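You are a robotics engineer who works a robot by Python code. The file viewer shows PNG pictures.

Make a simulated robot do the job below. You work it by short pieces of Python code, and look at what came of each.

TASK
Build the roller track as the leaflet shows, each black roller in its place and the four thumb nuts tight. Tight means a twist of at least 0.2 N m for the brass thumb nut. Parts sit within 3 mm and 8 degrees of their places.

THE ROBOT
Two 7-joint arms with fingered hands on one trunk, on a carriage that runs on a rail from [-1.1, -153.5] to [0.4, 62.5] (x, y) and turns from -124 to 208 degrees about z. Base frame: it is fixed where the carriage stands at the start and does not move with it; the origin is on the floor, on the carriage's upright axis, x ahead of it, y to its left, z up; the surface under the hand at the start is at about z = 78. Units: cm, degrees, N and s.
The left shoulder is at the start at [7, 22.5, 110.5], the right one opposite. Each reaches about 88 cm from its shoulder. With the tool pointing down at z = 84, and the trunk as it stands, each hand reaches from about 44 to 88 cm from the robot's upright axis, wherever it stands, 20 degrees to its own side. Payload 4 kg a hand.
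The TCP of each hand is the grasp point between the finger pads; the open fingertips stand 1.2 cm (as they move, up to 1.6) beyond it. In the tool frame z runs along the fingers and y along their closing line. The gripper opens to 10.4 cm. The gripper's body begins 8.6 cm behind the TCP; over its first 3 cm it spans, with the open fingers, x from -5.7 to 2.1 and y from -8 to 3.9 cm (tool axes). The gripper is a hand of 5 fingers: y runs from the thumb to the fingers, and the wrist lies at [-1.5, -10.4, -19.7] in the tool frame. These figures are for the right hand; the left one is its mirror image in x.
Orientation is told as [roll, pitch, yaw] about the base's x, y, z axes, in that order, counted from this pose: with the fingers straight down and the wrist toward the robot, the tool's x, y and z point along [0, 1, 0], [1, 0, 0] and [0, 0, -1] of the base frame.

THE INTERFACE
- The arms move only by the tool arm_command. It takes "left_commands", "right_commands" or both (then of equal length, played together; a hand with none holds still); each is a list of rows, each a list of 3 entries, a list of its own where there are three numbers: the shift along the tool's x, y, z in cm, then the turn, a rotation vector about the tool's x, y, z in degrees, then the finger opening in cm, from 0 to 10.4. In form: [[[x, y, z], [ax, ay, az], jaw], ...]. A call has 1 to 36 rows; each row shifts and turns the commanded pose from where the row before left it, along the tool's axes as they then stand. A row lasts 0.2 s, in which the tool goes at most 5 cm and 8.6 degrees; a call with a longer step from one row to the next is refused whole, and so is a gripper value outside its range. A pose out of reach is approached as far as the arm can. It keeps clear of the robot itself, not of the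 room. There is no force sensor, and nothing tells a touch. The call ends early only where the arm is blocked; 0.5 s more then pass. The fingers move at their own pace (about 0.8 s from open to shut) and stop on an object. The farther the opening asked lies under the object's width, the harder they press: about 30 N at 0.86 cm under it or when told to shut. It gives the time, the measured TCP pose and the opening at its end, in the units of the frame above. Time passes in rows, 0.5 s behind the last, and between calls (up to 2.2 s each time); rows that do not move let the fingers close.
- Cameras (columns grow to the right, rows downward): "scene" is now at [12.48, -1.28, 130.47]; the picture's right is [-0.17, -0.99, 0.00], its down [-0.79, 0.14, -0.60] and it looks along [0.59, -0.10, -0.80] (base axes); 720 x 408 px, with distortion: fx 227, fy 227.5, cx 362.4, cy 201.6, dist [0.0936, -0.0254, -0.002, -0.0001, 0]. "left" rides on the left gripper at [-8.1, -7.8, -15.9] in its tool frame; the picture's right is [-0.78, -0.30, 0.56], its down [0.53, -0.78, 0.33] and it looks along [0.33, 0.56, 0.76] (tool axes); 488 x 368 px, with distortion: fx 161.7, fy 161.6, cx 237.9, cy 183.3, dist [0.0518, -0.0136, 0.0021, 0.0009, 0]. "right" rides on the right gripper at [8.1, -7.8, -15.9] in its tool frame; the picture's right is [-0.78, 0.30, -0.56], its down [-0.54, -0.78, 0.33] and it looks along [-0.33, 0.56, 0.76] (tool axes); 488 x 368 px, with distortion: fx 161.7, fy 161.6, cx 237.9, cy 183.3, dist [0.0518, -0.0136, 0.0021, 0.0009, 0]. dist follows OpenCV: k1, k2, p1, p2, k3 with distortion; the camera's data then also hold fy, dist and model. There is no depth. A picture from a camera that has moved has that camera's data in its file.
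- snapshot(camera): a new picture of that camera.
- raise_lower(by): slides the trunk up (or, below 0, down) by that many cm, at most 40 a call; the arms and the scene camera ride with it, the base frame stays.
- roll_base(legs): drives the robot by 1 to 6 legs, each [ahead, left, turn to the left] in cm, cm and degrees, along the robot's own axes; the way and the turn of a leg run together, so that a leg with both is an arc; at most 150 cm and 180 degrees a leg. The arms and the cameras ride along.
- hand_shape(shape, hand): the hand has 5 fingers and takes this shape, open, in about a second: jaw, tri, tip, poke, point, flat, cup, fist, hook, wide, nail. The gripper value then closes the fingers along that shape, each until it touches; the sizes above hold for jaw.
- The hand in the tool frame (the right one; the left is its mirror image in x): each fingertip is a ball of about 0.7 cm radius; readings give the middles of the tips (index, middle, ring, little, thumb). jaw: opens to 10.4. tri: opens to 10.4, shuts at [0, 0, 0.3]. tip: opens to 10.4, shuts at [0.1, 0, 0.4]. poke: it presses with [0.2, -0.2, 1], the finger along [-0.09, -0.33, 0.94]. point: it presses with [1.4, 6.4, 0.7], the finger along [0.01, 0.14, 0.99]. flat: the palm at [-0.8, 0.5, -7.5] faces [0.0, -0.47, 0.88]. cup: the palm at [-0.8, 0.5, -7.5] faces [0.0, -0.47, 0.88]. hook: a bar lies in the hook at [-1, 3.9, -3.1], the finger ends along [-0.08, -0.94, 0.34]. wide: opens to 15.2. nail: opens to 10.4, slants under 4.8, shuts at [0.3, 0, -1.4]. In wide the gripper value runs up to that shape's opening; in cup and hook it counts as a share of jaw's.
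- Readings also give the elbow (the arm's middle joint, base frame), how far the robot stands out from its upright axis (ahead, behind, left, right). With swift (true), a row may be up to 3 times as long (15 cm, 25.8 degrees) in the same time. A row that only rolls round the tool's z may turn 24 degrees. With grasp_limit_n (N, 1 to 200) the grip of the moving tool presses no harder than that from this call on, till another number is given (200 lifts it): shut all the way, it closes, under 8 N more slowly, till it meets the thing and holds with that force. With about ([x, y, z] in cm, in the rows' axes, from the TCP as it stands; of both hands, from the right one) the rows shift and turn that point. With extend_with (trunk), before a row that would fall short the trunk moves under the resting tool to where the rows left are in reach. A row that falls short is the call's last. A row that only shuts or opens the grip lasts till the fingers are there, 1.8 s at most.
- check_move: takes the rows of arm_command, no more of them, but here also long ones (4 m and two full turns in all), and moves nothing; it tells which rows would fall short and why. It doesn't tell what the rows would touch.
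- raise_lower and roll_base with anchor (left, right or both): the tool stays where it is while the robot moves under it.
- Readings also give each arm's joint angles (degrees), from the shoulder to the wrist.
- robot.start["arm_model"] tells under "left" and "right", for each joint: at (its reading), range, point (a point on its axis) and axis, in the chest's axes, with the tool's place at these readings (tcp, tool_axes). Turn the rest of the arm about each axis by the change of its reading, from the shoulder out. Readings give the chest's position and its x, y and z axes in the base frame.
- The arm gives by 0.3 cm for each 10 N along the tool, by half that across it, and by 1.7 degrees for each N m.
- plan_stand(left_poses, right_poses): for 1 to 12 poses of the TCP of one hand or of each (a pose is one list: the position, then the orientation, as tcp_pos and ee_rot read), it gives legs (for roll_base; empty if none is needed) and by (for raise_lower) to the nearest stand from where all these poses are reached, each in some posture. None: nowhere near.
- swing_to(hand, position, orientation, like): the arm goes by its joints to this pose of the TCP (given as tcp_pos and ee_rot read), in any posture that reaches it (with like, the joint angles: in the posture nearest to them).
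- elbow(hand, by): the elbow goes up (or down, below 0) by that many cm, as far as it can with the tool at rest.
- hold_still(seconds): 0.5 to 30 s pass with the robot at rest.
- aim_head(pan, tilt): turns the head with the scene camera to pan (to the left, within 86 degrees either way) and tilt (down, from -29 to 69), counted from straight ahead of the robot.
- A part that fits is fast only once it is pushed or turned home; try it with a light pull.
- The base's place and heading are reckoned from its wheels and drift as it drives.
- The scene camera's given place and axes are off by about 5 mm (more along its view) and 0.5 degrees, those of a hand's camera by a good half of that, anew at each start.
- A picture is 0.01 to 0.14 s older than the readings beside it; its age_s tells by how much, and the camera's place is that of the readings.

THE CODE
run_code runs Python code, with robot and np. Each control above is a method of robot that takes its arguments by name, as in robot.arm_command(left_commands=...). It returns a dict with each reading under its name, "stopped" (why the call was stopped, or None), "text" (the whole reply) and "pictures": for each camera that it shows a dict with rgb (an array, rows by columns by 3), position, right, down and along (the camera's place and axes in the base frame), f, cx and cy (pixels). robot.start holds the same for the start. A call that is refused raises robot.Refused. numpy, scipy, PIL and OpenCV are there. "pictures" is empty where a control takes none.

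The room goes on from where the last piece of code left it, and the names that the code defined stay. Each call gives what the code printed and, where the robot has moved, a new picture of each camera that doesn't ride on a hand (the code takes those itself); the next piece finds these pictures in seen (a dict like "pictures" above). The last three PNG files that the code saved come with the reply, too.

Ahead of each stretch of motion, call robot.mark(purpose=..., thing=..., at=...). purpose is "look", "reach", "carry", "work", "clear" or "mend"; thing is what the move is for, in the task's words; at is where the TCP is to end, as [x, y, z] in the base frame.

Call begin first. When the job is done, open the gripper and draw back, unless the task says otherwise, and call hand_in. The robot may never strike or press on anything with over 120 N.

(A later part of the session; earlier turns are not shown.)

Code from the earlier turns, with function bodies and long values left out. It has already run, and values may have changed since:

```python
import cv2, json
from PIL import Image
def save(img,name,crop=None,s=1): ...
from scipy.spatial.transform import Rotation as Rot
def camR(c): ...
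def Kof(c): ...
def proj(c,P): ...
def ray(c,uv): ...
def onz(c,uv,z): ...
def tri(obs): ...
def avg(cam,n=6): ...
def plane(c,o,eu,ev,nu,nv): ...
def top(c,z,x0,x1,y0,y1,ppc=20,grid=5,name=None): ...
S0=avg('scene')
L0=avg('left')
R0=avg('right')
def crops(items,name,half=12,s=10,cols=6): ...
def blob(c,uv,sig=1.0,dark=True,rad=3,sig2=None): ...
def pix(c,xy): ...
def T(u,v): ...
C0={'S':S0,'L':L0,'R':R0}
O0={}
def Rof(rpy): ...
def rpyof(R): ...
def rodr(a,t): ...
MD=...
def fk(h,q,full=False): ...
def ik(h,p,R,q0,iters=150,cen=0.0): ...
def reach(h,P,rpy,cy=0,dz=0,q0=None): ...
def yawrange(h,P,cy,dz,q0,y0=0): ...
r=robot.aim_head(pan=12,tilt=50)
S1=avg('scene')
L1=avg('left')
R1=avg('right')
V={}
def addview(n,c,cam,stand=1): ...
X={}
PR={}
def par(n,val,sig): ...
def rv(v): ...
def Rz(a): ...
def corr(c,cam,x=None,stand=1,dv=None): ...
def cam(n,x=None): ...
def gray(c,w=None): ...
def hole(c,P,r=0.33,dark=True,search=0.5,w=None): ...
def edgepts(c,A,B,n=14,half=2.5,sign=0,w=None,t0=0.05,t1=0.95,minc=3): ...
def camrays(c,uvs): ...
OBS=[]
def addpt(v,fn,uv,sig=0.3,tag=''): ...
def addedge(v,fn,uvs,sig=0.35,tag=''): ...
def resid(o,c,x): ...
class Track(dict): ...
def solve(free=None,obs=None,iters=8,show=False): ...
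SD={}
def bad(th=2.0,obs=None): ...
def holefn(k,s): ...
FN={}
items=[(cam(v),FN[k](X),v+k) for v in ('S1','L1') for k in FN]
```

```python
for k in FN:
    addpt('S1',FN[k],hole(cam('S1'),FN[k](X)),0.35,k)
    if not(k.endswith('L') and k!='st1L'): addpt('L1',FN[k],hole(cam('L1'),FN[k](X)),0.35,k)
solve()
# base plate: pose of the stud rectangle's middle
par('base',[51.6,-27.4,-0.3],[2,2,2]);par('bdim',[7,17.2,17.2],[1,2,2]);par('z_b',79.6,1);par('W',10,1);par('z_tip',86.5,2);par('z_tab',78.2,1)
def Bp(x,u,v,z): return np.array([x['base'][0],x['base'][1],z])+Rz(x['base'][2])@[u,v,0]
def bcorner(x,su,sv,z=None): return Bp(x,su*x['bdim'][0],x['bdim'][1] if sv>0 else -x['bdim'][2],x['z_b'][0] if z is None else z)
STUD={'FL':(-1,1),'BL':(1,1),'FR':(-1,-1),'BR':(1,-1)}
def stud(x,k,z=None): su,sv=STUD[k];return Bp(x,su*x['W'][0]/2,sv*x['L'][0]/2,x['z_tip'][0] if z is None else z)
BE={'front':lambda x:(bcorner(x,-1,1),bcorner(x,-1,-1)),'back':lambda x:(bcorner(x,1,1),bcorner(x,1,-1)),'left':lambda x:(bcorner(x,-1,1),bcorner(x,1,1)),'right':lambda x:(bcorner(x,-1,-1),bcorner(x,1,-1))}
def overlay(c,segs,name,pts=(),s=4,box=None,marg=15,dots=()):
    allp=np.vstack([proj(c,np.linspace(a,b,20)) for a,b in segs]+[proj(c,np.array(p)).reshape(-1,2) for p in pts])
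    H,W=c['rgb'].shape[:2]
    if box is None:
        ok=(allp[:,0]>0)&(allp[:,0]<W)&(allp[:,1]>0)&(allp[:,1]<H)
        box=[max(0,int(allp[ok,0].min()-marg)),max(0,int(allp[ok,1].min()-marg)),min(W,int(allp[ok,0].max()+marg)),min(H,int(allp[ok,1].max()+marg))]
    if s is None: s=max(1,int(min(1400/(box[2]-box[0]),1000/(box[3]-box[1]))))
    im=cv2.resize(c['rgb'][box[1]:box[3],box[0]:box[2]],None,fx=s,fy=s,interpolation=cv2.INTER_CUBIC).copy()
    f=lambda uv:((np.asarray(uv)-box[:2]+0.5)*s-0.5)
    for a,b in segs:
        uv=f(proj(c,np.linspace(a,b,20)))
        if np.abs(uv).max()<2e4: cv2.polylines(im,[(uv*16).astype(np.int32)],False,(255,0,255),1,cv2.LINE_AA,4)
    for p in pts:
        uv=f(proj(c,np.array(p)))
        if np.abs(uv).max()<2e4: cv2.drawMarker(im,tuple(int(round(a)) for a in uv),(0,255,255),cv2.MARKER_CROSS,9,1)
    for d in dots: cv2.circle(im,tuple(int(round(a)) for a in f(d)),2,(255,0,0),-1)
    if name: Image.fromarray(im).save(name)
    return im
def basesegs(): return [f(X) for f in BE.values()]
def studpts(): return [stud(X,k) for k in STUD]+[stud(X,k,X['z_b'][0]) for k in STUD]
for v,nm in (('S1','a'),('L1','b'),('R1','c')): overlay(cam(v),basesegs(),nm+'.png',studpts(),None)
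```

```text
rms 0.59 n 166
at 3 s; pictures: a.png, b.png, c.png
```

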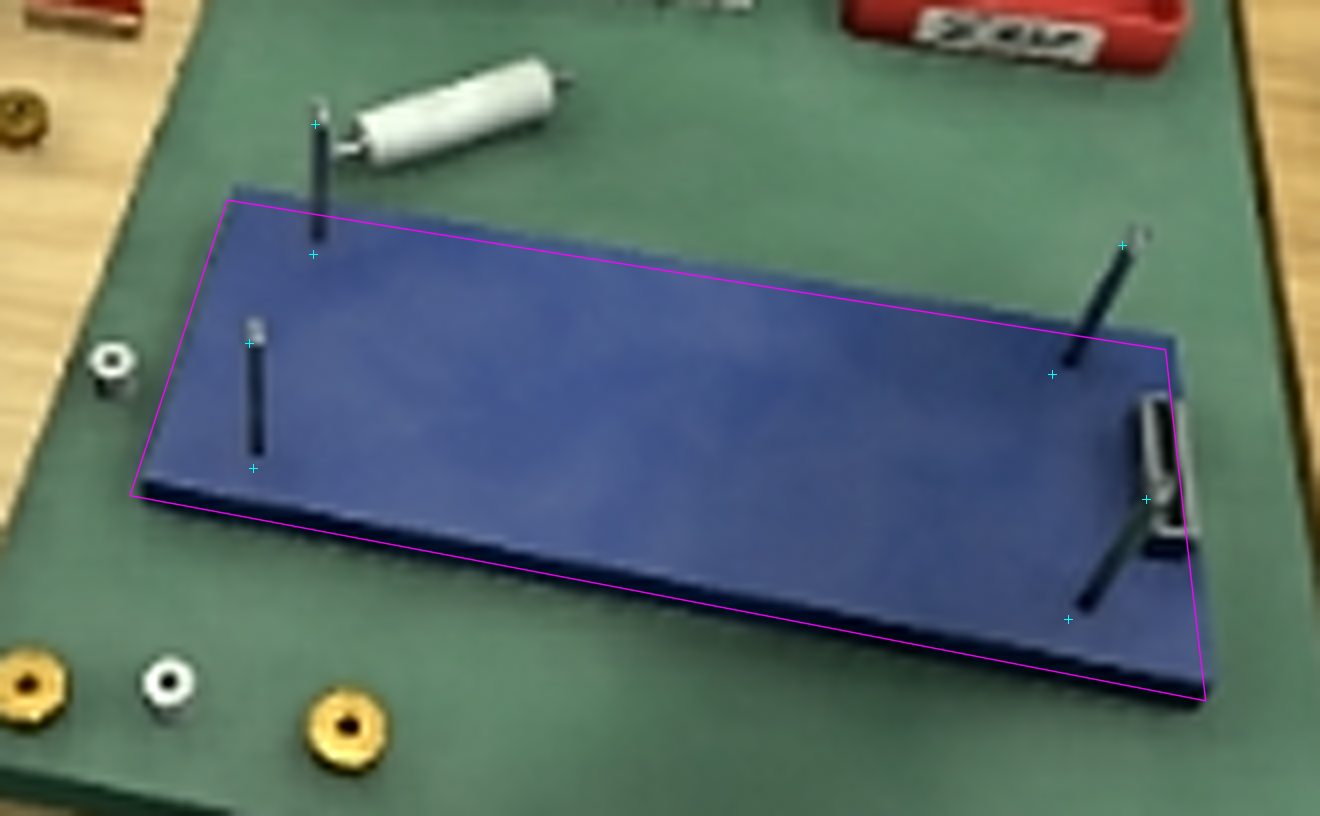

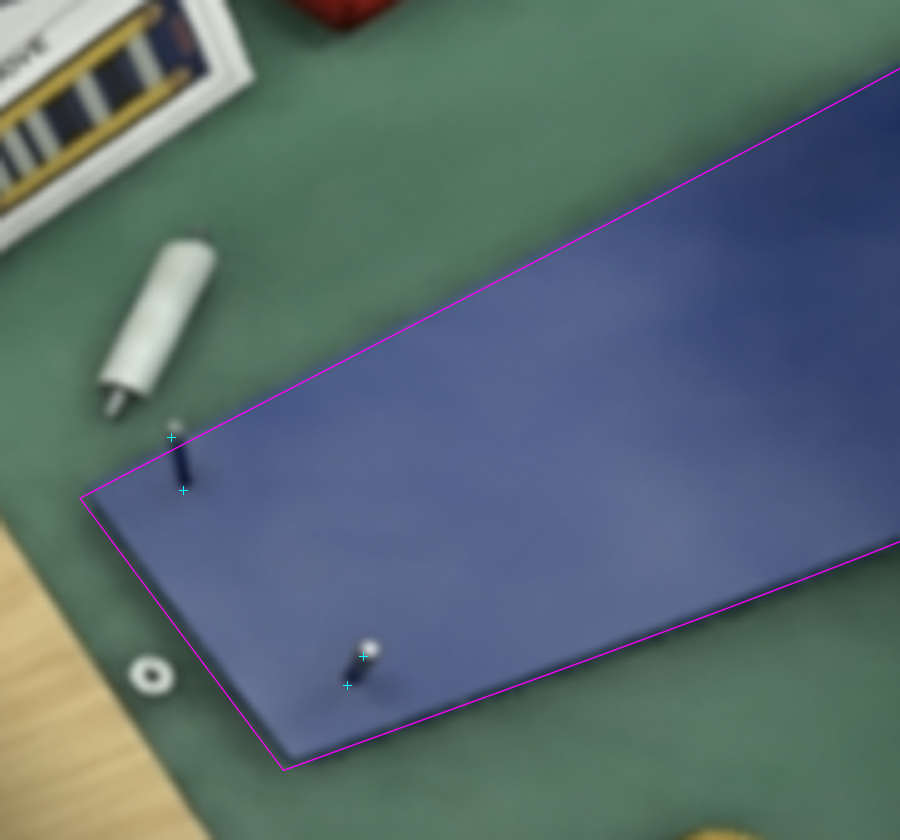

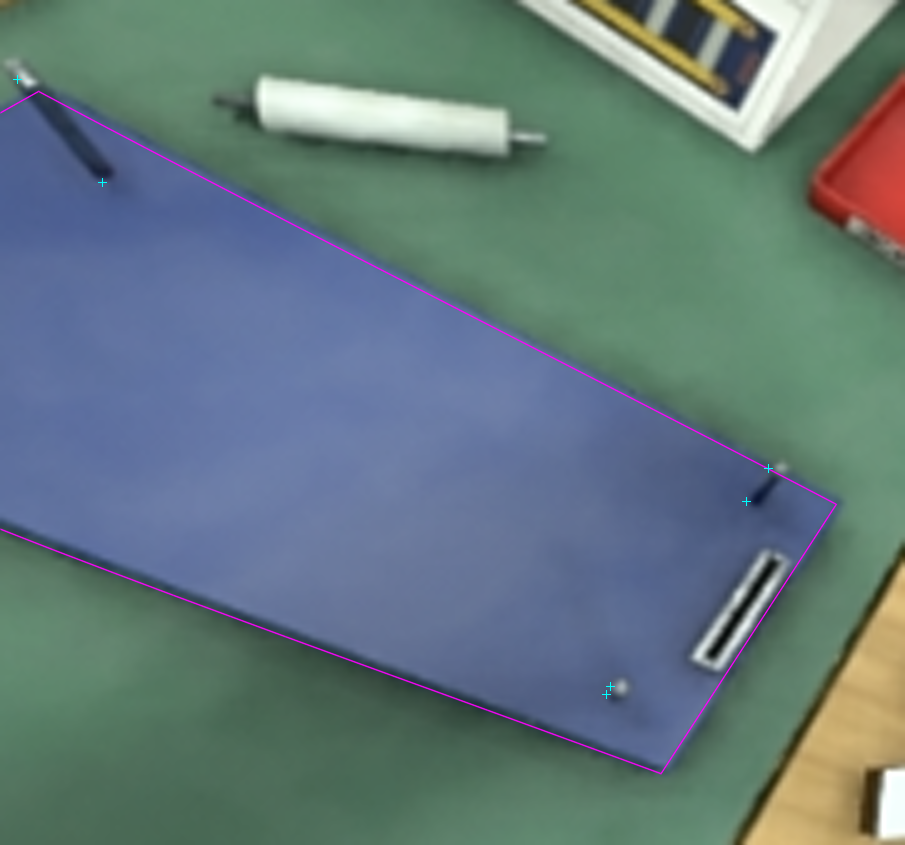

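```python
def ridgepts(c,A,B,rad,n=5,half=2.5,dark=True,w=(.33,.33,.33),t0=0.1,t1=0.85):
    A=np.array(A,float);B=np.array(B,float);out=[];H,W=c['rgb'].shape[:2]
    g=gray(c,w);dt=(t1-t0)/n
    for t in t0+dt*(np.arange(n)+.5):
        tt=t+dt*np.linspace(-.5,.5,7);P=A+(B-A)*tt[:,None]
        uv=proj(c,P);d=uv[-1]-uv[0];d/=np.linalg.norm(d)+1e-9;nn=np.array([-d[1],d[0]])
        side=np.cross(B-A,P[3]-c['position']);side/=np.linalg.norm(side)
        rp=max(abs((proj(c,P[3]+side*rad)-uv[3])@nn),0.9)
        ss=np.arange(-half-rp-2,half+rp+2.001,0.1)
        if uv.min()<half+rp+2 or uv[:,0].max()>W-half-rp-3 or uv[:,1].max()>H-half-rp-3: continue
        G=(uv[:,None,:]+ss[None,:,None]*nn).astype(np.float32)
        pr=cv2.remap(g,G[...,0],G[...,1],cv2.INTER_CUBIC).mean(0).astype(np.float64)
        gr=np.gradient(cv2.GaussianBlur(pr.reshape(1,-1),(0,0),4).ravel())*(1 if dark else -1)
        k=int(round(rp*10));sc=np.full(len(ss),-1e9);sc[k:-k]=gr[2*k:]-gr[:-2*k]
        sc[np.abs(ss)>half]=-1e9;i=np.argmax(sc)
        if abs(ss[i])>half-0.15 or sc[i]<0.5: continue
        out.append(uv[3]+ss[i]*nn)
    return np.array(out).reshape(-1,2)
def studfn(k,z0,z1): return lambda x:(stud(x,k,z0),stud(x,k,z1))
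def obsbase(v,edges,studs,half=3,z0=80.2,z1=85.5):
    OBS[:]=[o for o in OBS if not(o[0]==v and o[5].startswith('B_'))]
    c=cam(v)
    for e,(t0,t1) in edges.items():
        addedge(v,BE[e],edgepts(c,*BE[e](X),n=8 if e in('front','back') else 5,half=half,w=(0,-0.6,1.0),t0=t0,t1=t1),0.4,'B_'+e)
    for k in studs: addedge(v,studfn(k,z0,z1),ridgepts(c,stud(X,k,z0),stud(X,k,z1),0.27,n=4,half=half),0.3,'B_'+k)
full=(0.04,0.96)
X['base']=np.array([51.9,-27.7,-0.3]);X['z_b']=np.array([79.8])
for half in (3,1.8):
    obsbase('S1',dict(front=full,back=(0.14,0.88),left=full),['FL','BL','FR','BR'],half)
    obsbase('S0',dict(front=full,back=(0.14,0.88),left=full),['FL','BL','FR','BR'],half)
    obsbase('L1',dict(front=full,back=(0.16,0.96),left=full),['BL'],half)
    obsbase('R1',dict(front=full,back=(0.12,0.88),right=full),['BL'],half)
    obsbase('R0',dict(front=(0.04,0.75),back=(0.14,0.8),left=full),[],half)
    obsbase('L0',dict(left=full,back=full),['BL'],half)
    solve()
solve(show=True);bad()
items=[(cam(v),stud(X,k),v+k) for v in ('S0','S1','R0','R1','L1') for k in STUD]
crops(items,'a.png',9,12,4)
```

```text
rms 0.65 n 303
rms 0.59 n 302
rms 0.59 n 302
m_scene [ 0.21  0.03 -0.73 -0.15 -0.25  0.02] [0.19 0.23 0.25 0.19 0.14 0.16]
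m_left [ 0.09  0.02  0.3   0.03  0.03 -0.1 ] [0.18 0.18 0.19 0.2  0.18 0.17]
m_right [ 0.05 -0.03 -0.14 -0.09  0.14 -0.08] [0.2  0.19 0.2  0.21 0.22 0.17]
stand0 [-0.03 -0.21  0.06] [0.09 0.15 0.08]
L [26.77] [0.16]
st1 [51.99 18.   -0.46] [0.24 0.28 0.23]
st2 [55.76 17.98 -0.46] [0.25 0.28 0.25]
g1 [59.53 17.93 -0.47] [0.26 0.28 0.26]
g2 [63.3  17.92 -0.41] [0.28 0.29 0.27]
r1 [67.07 17.9  -0.46] [0.29 0.29 0.28]
r2 [70.87 17.87 -0.4 ] [0.31 0.3  0.3 ]
z_st [80.24] [0.29]
z_g [80.55] [0.29]
z_r [82.46] [0.29]
n1 [60.82 -1.05 80.58] [0.25 0.22 0.31]
n2 [39.93  0.52 80.31] [0.21 0.21 0.29]
n3 [37.08 -8.98 79.69] [0.2  0.18 0.3 ]
n4 [ 37.79 -19.14  79.68] [0.2  0.18 0.31]
sp1 [44.38  9.72 80.65] [0.22 0.24 0.3 ]
sp2 [40.4   9.07 80.65] [0.21 0.24 0.29]
sp3 [49.79 -8.18 80.06] [0.22 0.19 0.3 ]
sp4 [ 37.92 -13.41  80.08] [0.2  0.18 0.3 ]
base [ 51.66 -27.64  -0.45] [0.22 0.19 0.19]
bdim [ 6.91 16.99 17.11] [0.04 0.11 0.17]
z_b [80.29] [0.29]
W [9.93] [0.08]
S0 n1 [0.5 1.6]
S1 n1 [1.7 0.2]
at 3 s; pictures: a.png
```

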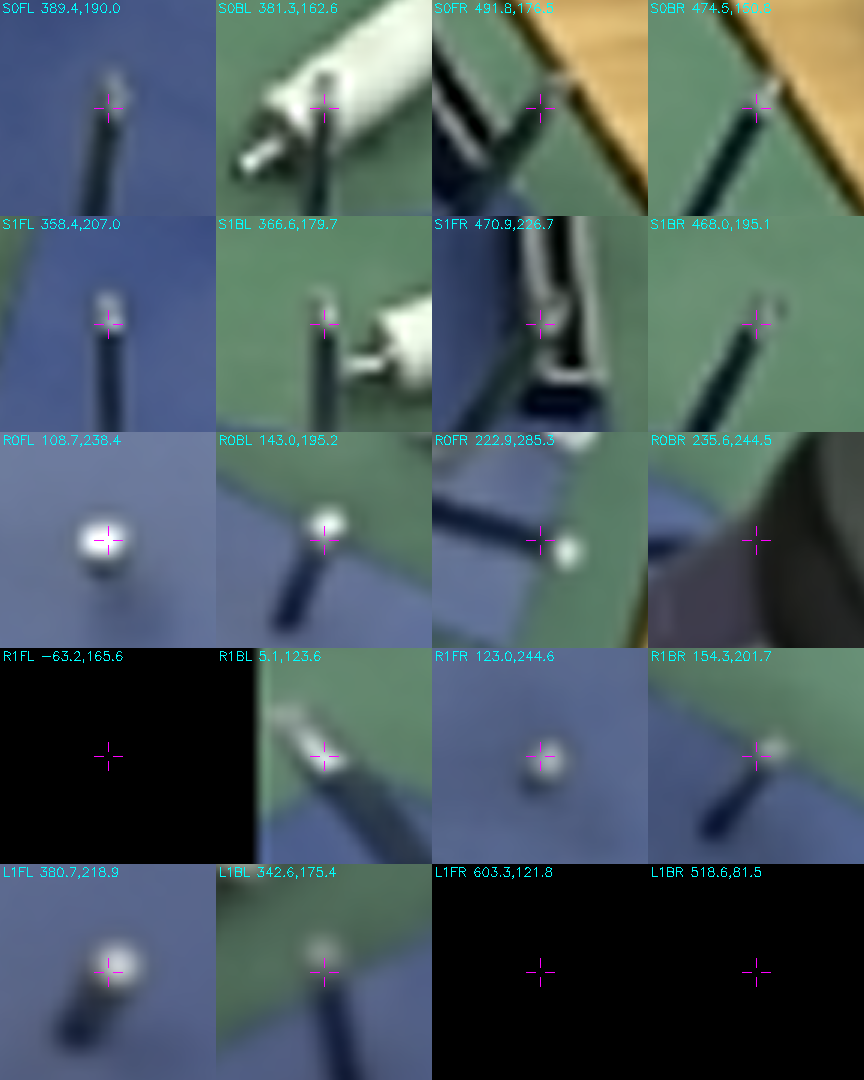

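```python
from scipy.spatial.transform import Slerp
LAST=r
CMD={h:[np.array(r[h+'_tcp_pos'],float),Rof(r[h+'_ee_rot']),10.4] for h in ('left','right')}
def meas(h,r=None): r=LAST if r is None else r; return np.array(r[h+'_tcp_pos'],float),Rof(r[h+'_ee_rot'])
def K(p,rpy=None,jaw=None,b=3,v=None): return dict(p=p,rpy=rpy,jaw=jaw,b=b,v=v)
def plan(h,keys,vmax=4.2,wmax=7.5,v0=1.2,vend=0.7,acc=1.1):
    P=[CMD[h][0]];Rs=[CMD[h][1]];Jw=[CMD[h][2]];B=[0];VV=[]
    for k in keys:
        P.append(np.array(k['p'],float) if k['p'] is not None else P[-1]);q=k['rpy']
        Rs.append(Rs[-1] if q is None else (np.array(q) if np.ndim(q)==2 else Rof(q)));Jw.append(Jw[-1] if k['jaw'] is None else k['jaw']);B.append(k['b']);VV.append(k['v'] or vmax)
    P=np.array(P);n=len(P)-1;Ls=np.linalg.norm(np.diff(P,axis=0),axis=1)
    N=200;u=np.linspace(0,n,n*N+1);seg=np.minimum(u.astype(int),n-1);f=u-seg
    pos=P[seg]+(P[seg+1]-P[seg])*f[:,None]
    for i in range(1,n):
        if B[i]<=0 or Ls[i-1]<1e-6 or Ls[i]<1e-6: continue
        a=min(B[i]/Ls[i-1],0.5);b=min(B[i]/Ls[i],0.5)
        A0=P[i]+(P[i-1]-P[i])*a;A2=P[i]+(P[i+1]-P[i])*b
        m=(u>=i-a)&(u<=i+b);t=np.where(u[m]<i,0.5*(u[m]-(i-a))/a,0.5+0.5*(u[m]-i)/b)[:,None]
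        pos[m]=(1-t)**2*A0+2*t*(1-t)*P[i]+t*t*A2
    RR=Rot.from_matrix(np.array(Rs));sl=Slerp(np.arange(n+1),RR);ang=np.degrees((RR[:-1].inv()*RR[1:]).magnitude())
    dp=np.linalg.norm(np.diff(pos,axis=0),axis=1);sg=seg[:-1];da=ang[sg]/N;dj=np.abs(np.diff(Jw))[sg]/N
    ds=np.maximum(np.maximum(dp,da*vmax/wmax),dj*vmax/2.5)+1e-9
    vl=np.minimum(vmax,np.array(VV)[sg]*ds/np.maximum(dp,1e-9));vl[0]=min(vl[0],v0);vl[-1]=min(vl[-1],vend)
    for i in range(1,len(vl)): vl[i]=min(vl[i],np.sqrt(vl[i-1]**2+2*acc*ds[i]))
    for i in range(len(vl)-2,-1,-1): vl[i]=min(vl[i],np.sqrt(vl[i+1]**2+2*acc*ds[i]))
    T=np.r_[0,np.cumsum(ds/vl)];m=max(1,int(np.ceil(T[-1]-0.02)));tt=np.linspace(0,T[-1],m+1)[1:]
    uu=np.clip(np.interp(tt,T,u),0,n)
    return [(np.array([np.interp(a,u,pos[:,j]) for j in range(3)]),sl(a).as_matrix(),float(np.interp(a,np.arange(n+1),Jw))) for a in uu]
def rows(h,poses):
    p,R,_=CMD[h];out=[]
    for q,Q,j in poses:
        out.append([(R.T@(q-p)).tolist(),Rot.from_matrix(R.T@Q).as_rotvec(degrees=True).tolist(),float(j)]);p,R=q,Q
    return out
def report(h,tips=False):
    p,R=meas(h);print(h,'t',LAST['clock'],'pos',p,'rpy',np.array(LAST[h+'_ee_rot']),'w',LAST[h+'_grip_width'],'| err',p-CMD[h][0],Rot.from_matrix(R@CMD[h][1].T).as_rotvec(degrees=True),'| q',np.round(LAST[h+'_joint angles']).astype(int).tolist(),'chest',LAST['chest position'],'STOP '+str(LAST['stopped']) if LAST['stopped'] else '')
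    if tips: print('  tips',LAST[h+'_fingertips'])
LOG=[]
def run(left=None,right=None,check=True,quiet=False,**kw):
    global LAST
    PS={h:list(p) for h,p in (('left',left),('right',right)) if p}
    n=max(len(p) for p in PS.values())
    for h in PS: PS[h]+= [PS[h][-1]]*(n-len(PS[h]))
    for s in range(0,n,36):
        a={h+'_commands':rows(h,p[s:s+36]) for h,p in PS.items()}
        LAST=robot.arm_command(**a,**kw)
        for h,p in PS.items():
            CMD[h]=list(p[min(s+36,n)-1]);LOG.append((h,CMD[h][0].copy(),CMD[h][1].copy(),meas(h),LAST[h+'_joint angles']))
        if LAST['stopped']: print(LAST['text']);break
    if not quiet:
        for h in PS: report(h)
    return LAST
def chk(left=None,right=None):
    PS={h:p for h,p in (('left',left),('right',right)) if p}
    n=max(len(p) for p in PS.values())
    for h in PS: PS[h]=list(PS[h])+[PS[h][-1]]*(n-len(PS[h]))
    if n>36:
        ii=np.round(np.linspace(0,n-1,36)).astype(int);PS={h:[p[i] for i in ii] for h,p in PS.items()}
    t=robot.check_move(**{h+'_commands':rows(h,p) for h,p in PS.items()})['text'];print(n,'rows:',t);return t
def stay(h,n=1,jaw=None): return [(CMD[h][0],CMD[h][1],CMD[h][2] if jaw is None else jaw)]*n
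ps=plan('left',[K([67.1,17.9,91],[0,0,-0.45],3.2)])
chk(ps)
robot.mark(purpose='reach',thing='front brown rail',at=[67.1,17.9,81.2])
rr=run(ps);print(rr.keys(),rr['pictures'].keys());report('left',True)
L2=avg('left');S2=avg('scene');save(L2['rgb'],'a.png',None,3);save(S2['rgb'],'b.png',(180,40,400,240),5)
```

```text
10 rows: every row is in reach
left fingertips at the last pose, as now bent (base frame): [[73.0, 17.1, 90.7], [73.1, 18.8, 90.5], [73.3, 20.5, 90.9], [73.0, 22.0, 92.8], [61.3, 17.8, 90.8]]
left t 5.9 pos [67.18 17.68 90.89] rpy [ 0.   0.1 -0.5] w 3.24 | err [ 0.08 -0.22 -0.11] [ 0.    0.1  -0.05] | q [62, 53, -45, 77, 60, -71, 13] chest [-0.33, -24.36, 110.75] 
dict_keys(['stopped', 'text', 'clock', 'left_tcp_pos', 'left_ee_rot', 'left_grip_width', 'left_shape', 'left_fingertips', 'left_joint angles', 'left_elbow', 'right_tcp_pos', 'right_ee_rot', 'right_grip_width', 'right_shape', 'right_fingertips', 'right_joint angles', 'right_elbow', "left joints allow a turn about the tool's z of", 'trunk travel left (down, up)', 'robot x, y, heading', 'stands out', 'chest position', 'chest axes', 'head pan, tilt', 'pictures']) dict_keys([])
left t 5.9 pos [67.18 17.68 90.89] rpy [ 0.   0.1 -0.5] w 3.24 | err [ 0.08 -0.22 -0.11] [ 0.    0.1  -0.05] | q [62, 53, -45, 77, 60, -71, 13] chest [-0.33, -24.36, 110.75] 
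  tips [[-0.55, 2.27, 0.36], [1.15, 2.29, 0.45], [2.65, 2.44, -0.03], [4.17, 2.44, -1.22], [-0.02, -2.05, 0.2]]
at 6 s; pictures: scene, a.png, b.png
```

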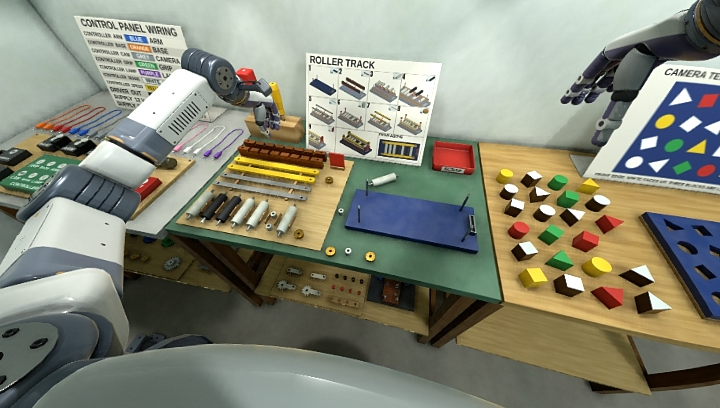

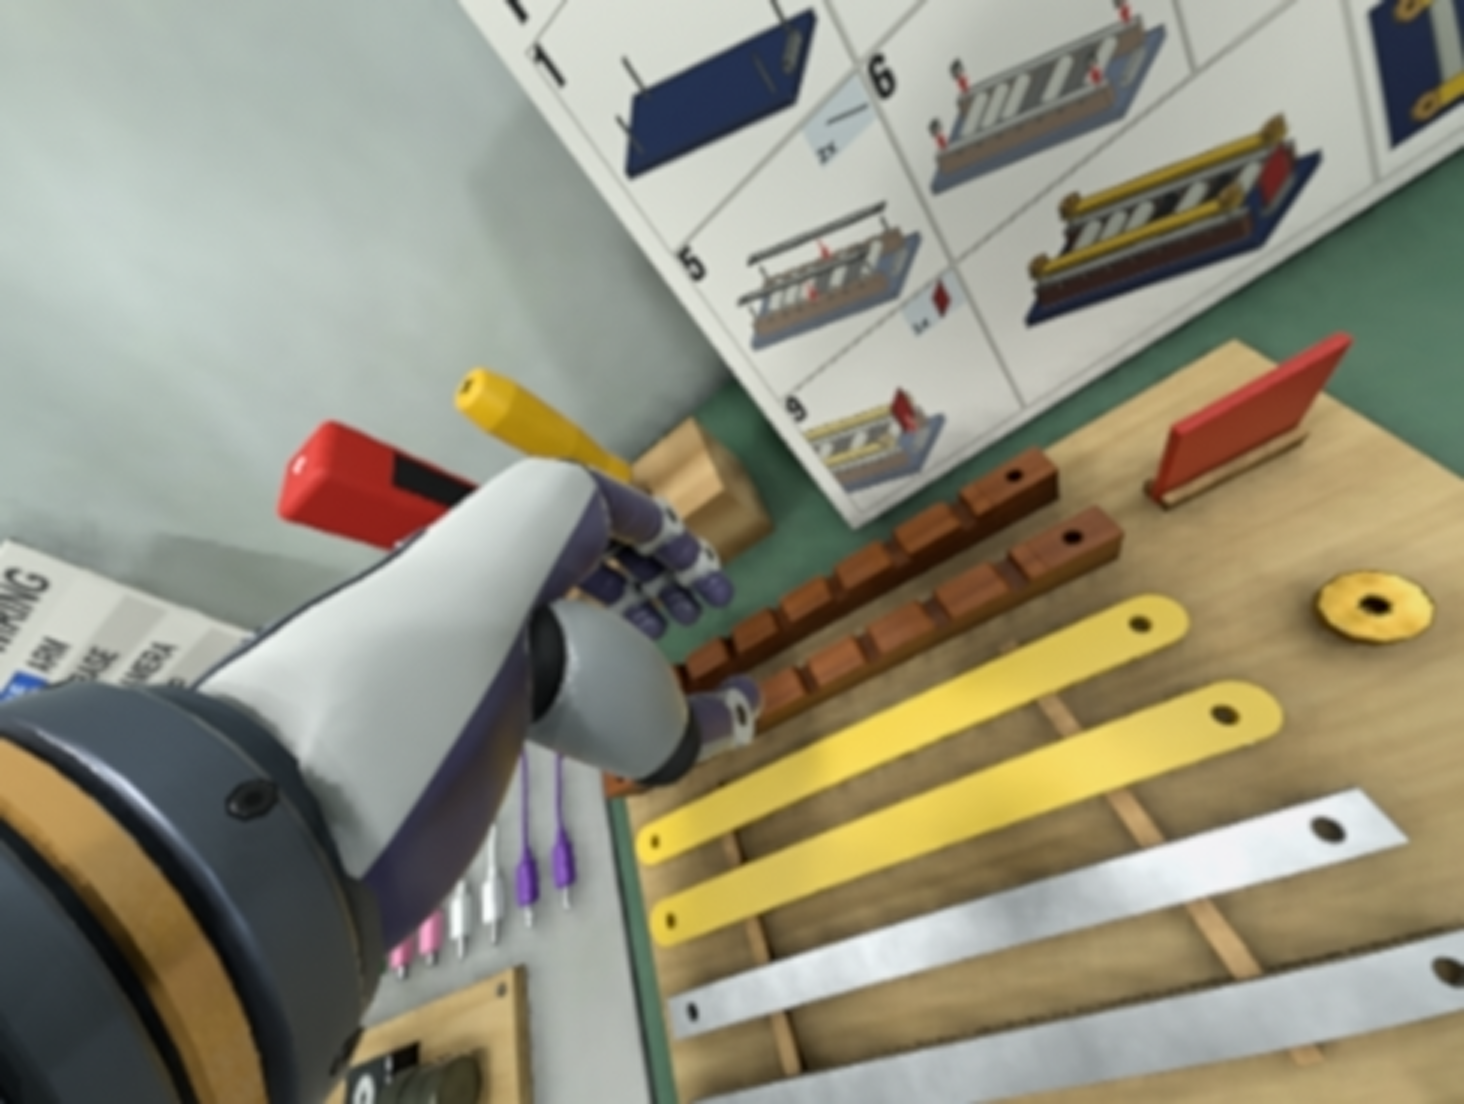

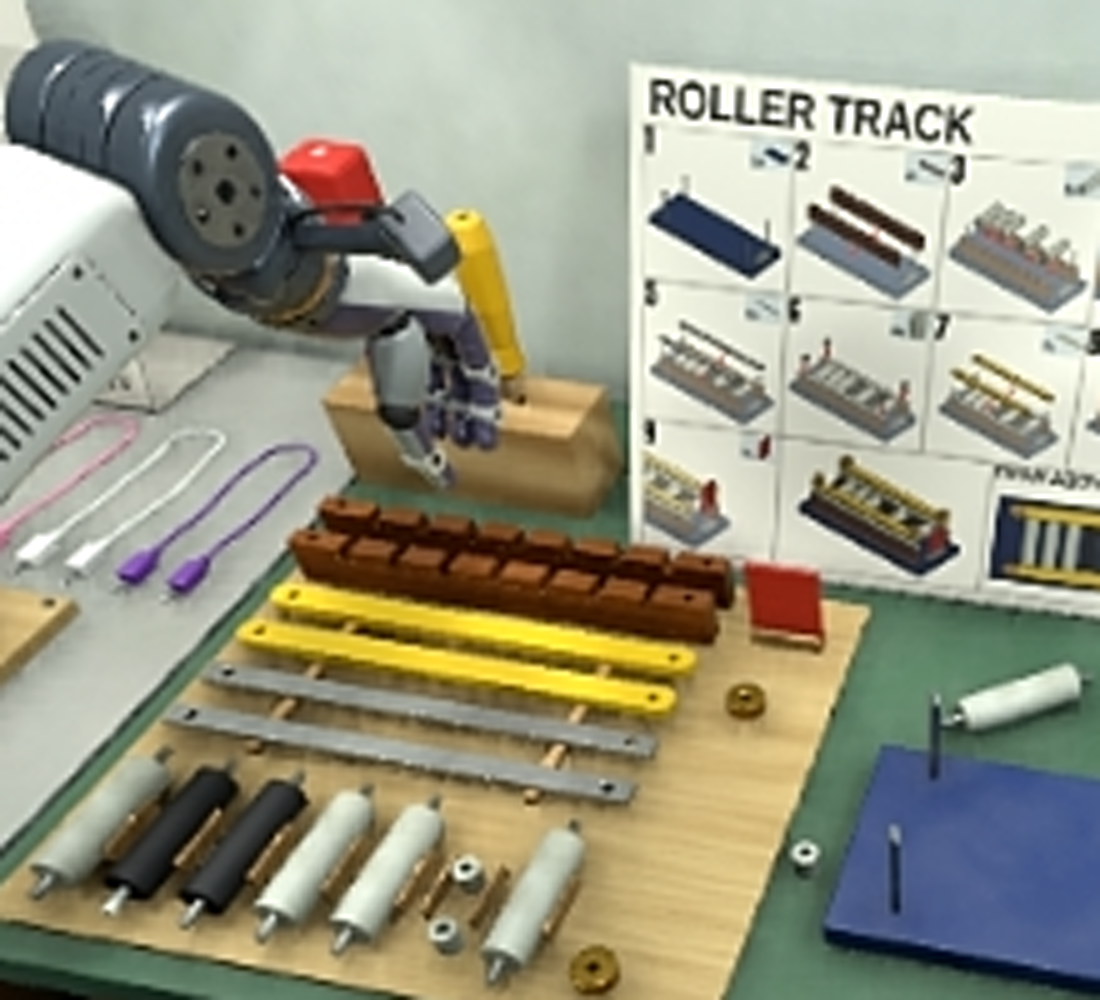

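```python
print(LAST["left joints allow a turn about the tool's z of"],LAST['trunk travel left (down, up)'])
addview('L2',L2,'left')
OBS[:]=[o for o in OBS if not(o[5]=='n1' and o[0][0]=='S')]
for k in ('r1R','r2R','g1R','g2R','g1L','g2L','st2R','st2L','n1'):
    addpt('L2',FN[k],hole(cam('L2'),FN[k](X),search=0.7),0.35,k)
solve(show=True);bad()
top(cam('L2'),X['z_r'][0],62,75,0,22,60,1,'a.png');
top(cam('L2'),X['z_g'][0],50,67,0,35,40,1,'b.png');
tp=np.array(LAST['left_fingertips']);p,R=meas('left')
overlay(cam('L2'),[],'c.png',[p+R@t for t in tp]+[p],8,box=[170,140,290,270]);
```

```text
[70.0, -120.0] [-60.0, 34.0]
rms 0.42 n 316
m_scene [ 0.2   0.1  -0.88 -0.16 -0.19  0.07] [0.19 0.23 0.22 0.18 0.13 0.14]
m_left [ 0.04 -0.    0.3   0.04  0.04 -0.04] [0.17 0.18 0.19 0.15 0.15 0.16]
m_right [ 0.13 -0.02 -0.14 -0.15  0.21 -0.06] [0.19 0.19 0.2  0.2  0.21 0.17]
stand0 [ 0.01 -0.12  0.04] [0.08 0.11 0.08]
L [26.92] [0.09]
st1 [52.12 18.14 -0.54] [0.2 0.2 0.2]
st2 [55.92 18.12 -0.59] [0.2  0.2  0.18]
g1 [59.72 18.08 -0.56] [0.2  0.2  0.19]
g2 [63.5  18.05 -0.57] [0.2 0.2 0.2]
r1 [67.28 18.02 -0.56] [0.21 0.2  0.25]
r2 [71.09 17.98 -0.54] [0.22 0.2  0.27]
z_st [80.02] [0.21]
z_g [80.32] [0.21]
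z_r [82.26] [0.22]
n1 [61.01 -1.06 80.17] [0.19 0.18 0.22]
n2 [39.96  0.58 80.1 ] [0.19 0.18 0.22]
n3 [37.09 -8.97 79.48] [0.18 0.17 0.23]
n4 [ 37.79 -19.18  79.47] [0.19 0.17 0.23]
sp1 [44.45  9.82 80.45] [0.19 0.19 0.23]
sp2 [40.44  9.18 80.45] [0.19 0.19 0.23]
sp3 [49.87 -8.17 79.84] [0.18 0.17 0.22]
sp4 [ 37.93 -13.41  79.87] [0.18 0.17 0.23]
base [ 51.72 -27.74  -0.51] [0.19 0.17 0.17]
bdim [ 6.95 17.08 17.17] [0.03 0.06 0.15]
z_b [80.08] [0.21]
W [9.98] [0.07]
at 6 s; pictures: a.png, b.png, c.png
```

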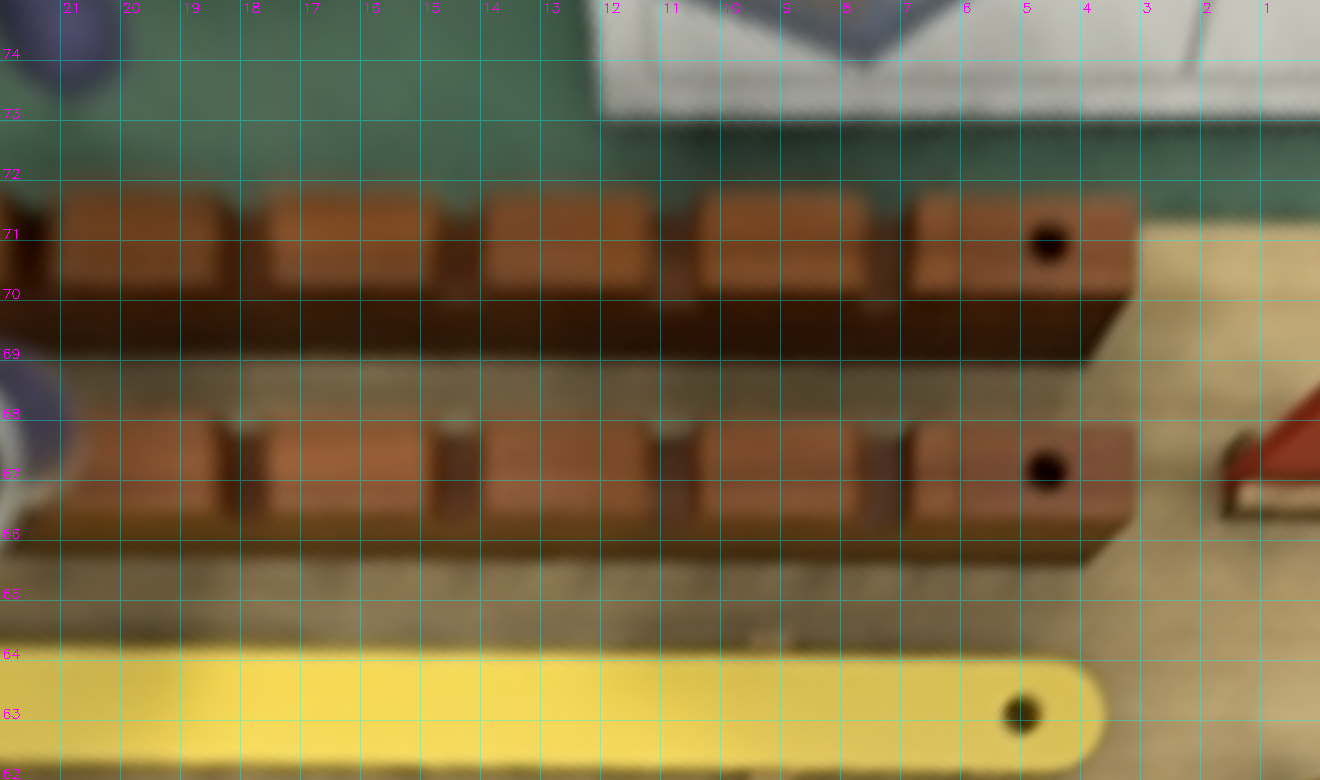

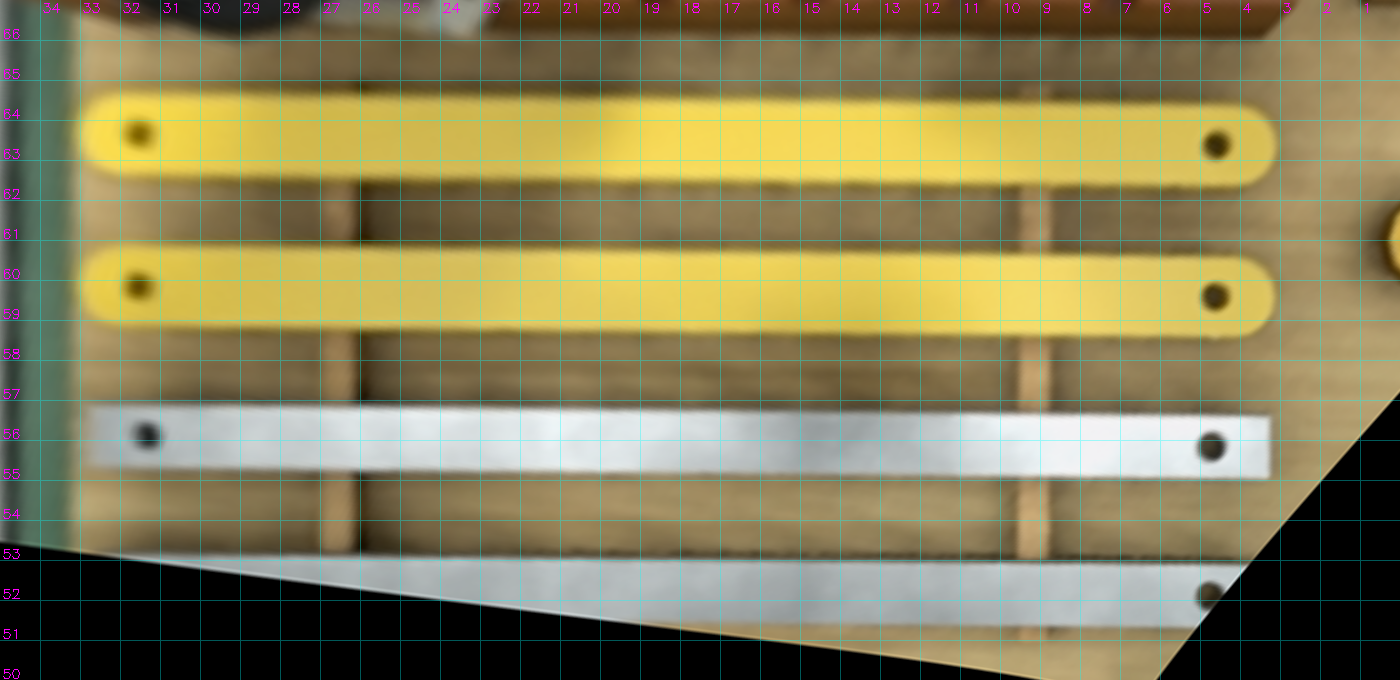

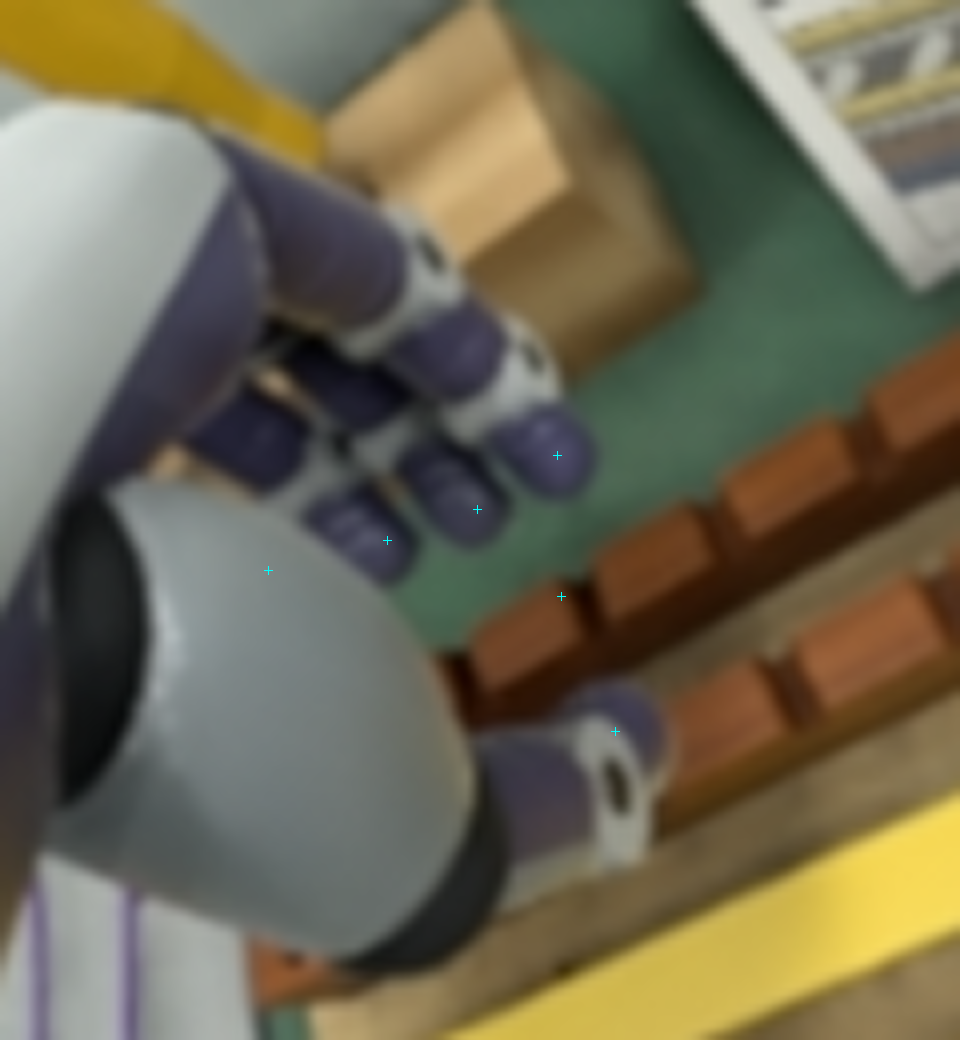

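```python
def intool(c,h,uv,xplane,pose=None):
    p,R=meas(h) if pose is None else pose;o=R.T@(c['position']-p);d=R.T@ray(c,uv);return o+d*(xplane-o[0])/d[0]
c=corr(L2,'left')
for nm,uv,xp in (('tip',(555,452),-0.55),('dip',(535,355),-1.3),('pip',(430,262),-1.35),('dipmid',(505,365),-0.6),('thumb ip',(620,790),-0.9),('thumb mcp',(440,880),-0.8)):
    print(nm,intool(c,'left',np.array(uv)/8+[170,140]-0.44,xp))
# right hand seen from the side by the scene camera (open)
c=cam('S1');p,R=meas('right')
im=plane(c,p+R@[0.6,-8,-12],R@[0,1/40,0],R@[0,0,1/40],16*40,15*40);Image.fromarray(im).save('a.png')
c=corr(S2,'scene');p,R=meas('left')
im=plane(c,p+R@[-0.6,-8,-12],R@[0,1/40,0],R@[0,0,1/40],16*40,15*40).copy()
for t in tp: cv2.circle(im,(int((t[1]+8)*40),int((t[2]+12)*40)),28,(255,0,255),1)
Image.fromarray(im).save('b.png')
```

```text
tip [-0.55  2.37  0.39]
dip [-1.3   3.34 -0.7 ]
pip [-1.35  3.98 -3.07]
dipmid [-0.6   3.76 -0.36]
thumb ip [-0.9  -3.4  -1.87]
thumb mcp [-0.8  -4.48 -5.58]
at 6 s; pictures: a.png, b.png
```

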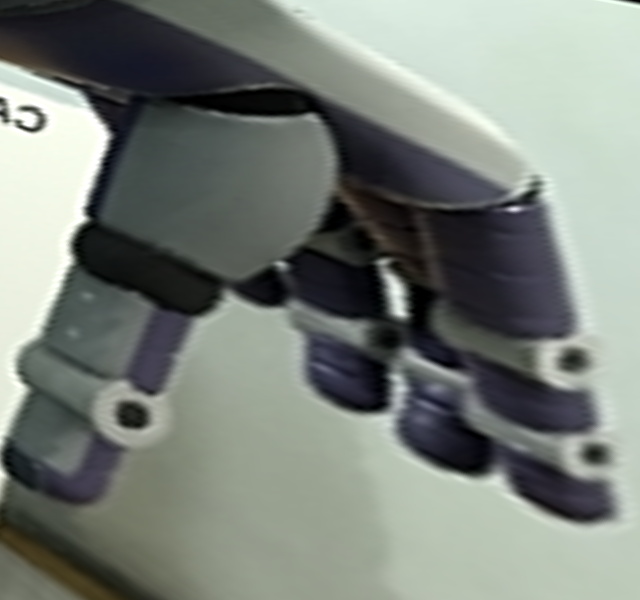

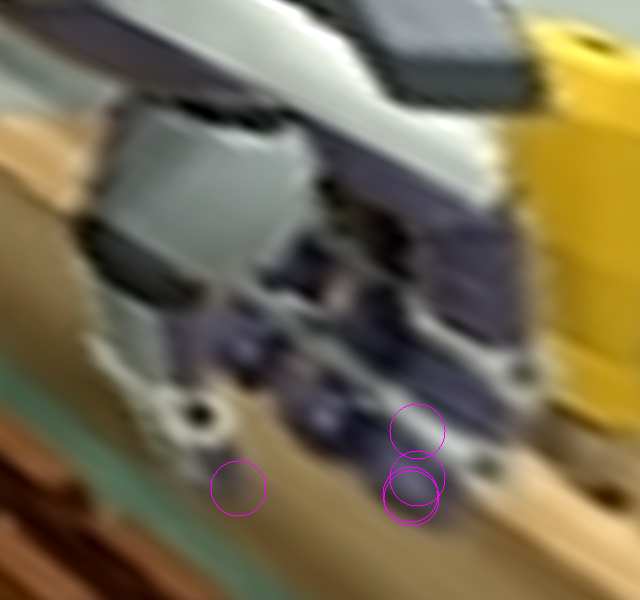

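```python
def rebase(h,f=1.0,rot=True):
    p,R=meas(h);CMD[h][0]=CMD[h][0]+f*(p-CMD[h][0])
    if rot: CMD[h][1]=rv(f*Rot.from_matrix(R@CMD[h][1].T).as_rotvec(degrees=True))@CMD[h][1]
rebase('left',0.8)
ps=plan('left',[K([67.08,16.1,84.6],[0,-4,-0.55],2.4),K([67.08,16.1,83.6])],vmax=3)
run(ps);report('left',True)
L3=avg('left');addview('L3',L3,'left')
for k in ('r1R','r2R','g1R','g2R','g1L','st2R','st2L','n1'):
    uv=proj(cam('L3'),FN[k](X))
    if 8<uv[0]<480 and 8<uv[1]<360: addpt('L3',FN[k],hole(cam('L3'),FN[k](X),search=0.7),0.35,k)
solve();bad();print(X['r1'],X['z_r'],X['m_left'],X['v_L3'])
save(L3['rgb'],'a.png',None,3)
```

```text
left t 7.3 pos [67.2  16.12 83.66] rpy [-0.2 -3.9 -0.5] w 2.28 | err [0.12 0.02 0.06] [-0.2   0.1   0.04] | q [52, 54, -45, 80, 55, -59, 18] chest [-0.31, -24.36, 110.75] 
left t 7.3 pos [67.2  16.12 83.66] rpy [-0.2 -3.9 -0.5] w 2.28 | err [0.12 0.02 0.06] [-0.2   0.1   0.04] | q [52, 54, -45, 80, 55, -59, 18] chest [-0.31, -24.36, 110.75] 
  tips [[-0.55, 1.85, 0.38], [1.05, 1.91, 0.4], [2.72, 2.03, -0.02], [4.31, 2.24, -1.19], [-0.01, -1.87, 0.36]]
rms 0.92 n 330
L3 r1R [-2.5 -4.6]
[67.28 18.07 -0.56] [82.16] [-0.   -0.02  0.34 -0.01  0.1  -0.05] [ 0.03 -0.01  0.04 -0.04 -0.02 -0.02]
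at 7 s; pictures: scene, a.png
```

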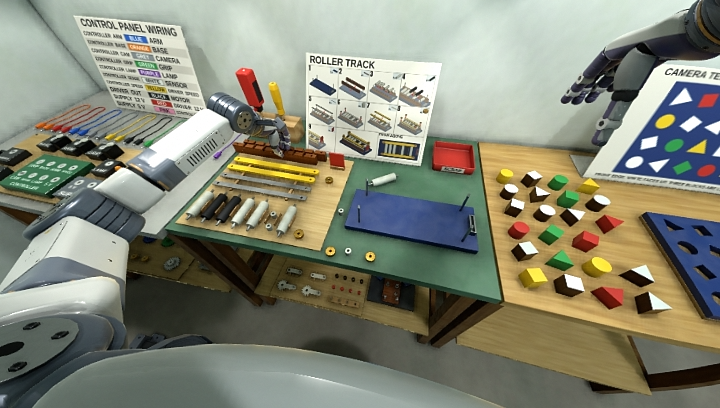

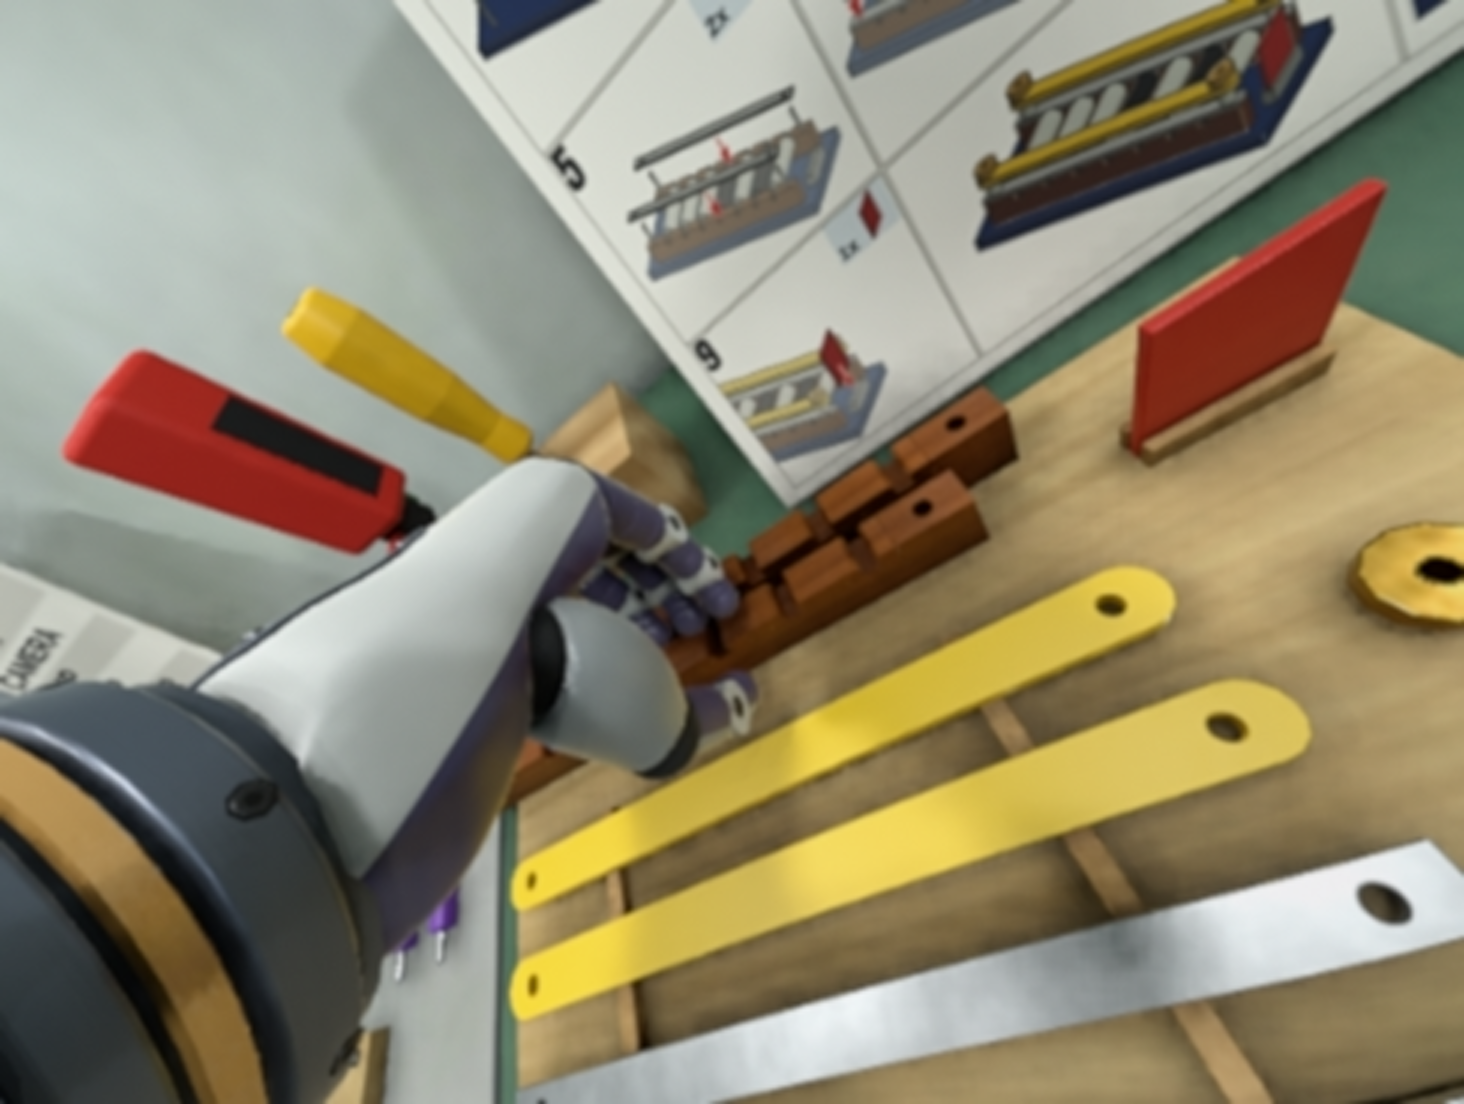

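```python
OBS[:]=[o for o in OBS if not(o[0]=='L3' and o[5]=='r1R')]
addpt('L3',FN['r1R'],hole(cam('L3'),FN['r1R'](X),search=0.35),0.35,'r1R');solve();bad()
rebase('left',0.5)
ps=plan('left',[K([67.17,16.1,81.6])],vmax=1.2)
run(ps+[(ps[-1][0],ps[-1][1],0.0)],grasp_limit_n=15);report('left',True)
L4=avg('left');S4=avg('scene')
def railsegs(P,R,zt=0,h=3.2,w=0.8,l=15):
    f=lambda a,b,c:P+R@np.array([a,b,c]);return [(f(-w,-l,0),f(-w,l,0)),(f(w,-l,0),f(w,l,0)),(f(-w,-l,0),f(w,-l,0)),(f(-w,-l,-h),f(-w,l,-h)),(f(-w,-l,0),f(-w,-l,-h)),(f(-w,l,0),f(w,l,0))]
P=np.r_[X['r1'][:2],X['z_r']];Rr=Rz(X['r1'][2])
overlay(corr(L4,'left'),railsegs(P,Rr),'a.png',[FN['r1R'](X),FN['r2R'](X),FN['g2R'](X)],None)
overlay(corr(S4,'scene'),railsegs(P,Rr),'b.png',[FN['r1R'](X),FN['r1L'](X),FN['r2R'](X),FN['g2R'](X)],None);
```

```text
rms 0.67 n 330
L3 r1R [3.3 0.5]
left t 9.3 pos [67.37 16.1  83.14] rpy [-0.5 -5.5 -0.3] w 0.01 | err [0.2  0.   1.54] [-0.41 -1.55  0.19] | q [51, 54, -45, 80, 54, -56, 18] chest [-0.34, -24.46, 110.78] 
left t 9.3 pos [67.37 16.1  83.14] rpy [-0.5 -5.5 -0.3] w 0.01 | err [0.2  0.   1.54] [-0.41 -1.55  0.19] | q [51, 54, -45, 80, 54, -56, 18] chest [-0.34, -24.46, 110.78] 
  tips [[-0.61, 0.22, 0.48], [1.14, 0.22, 0.29], [2.72, 0.45, 0.04], [4.3, 0.66, -1.17], [0.08, -0.39, 0.22]]
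at 12 s; pictures: scene, a.png, b.png
```

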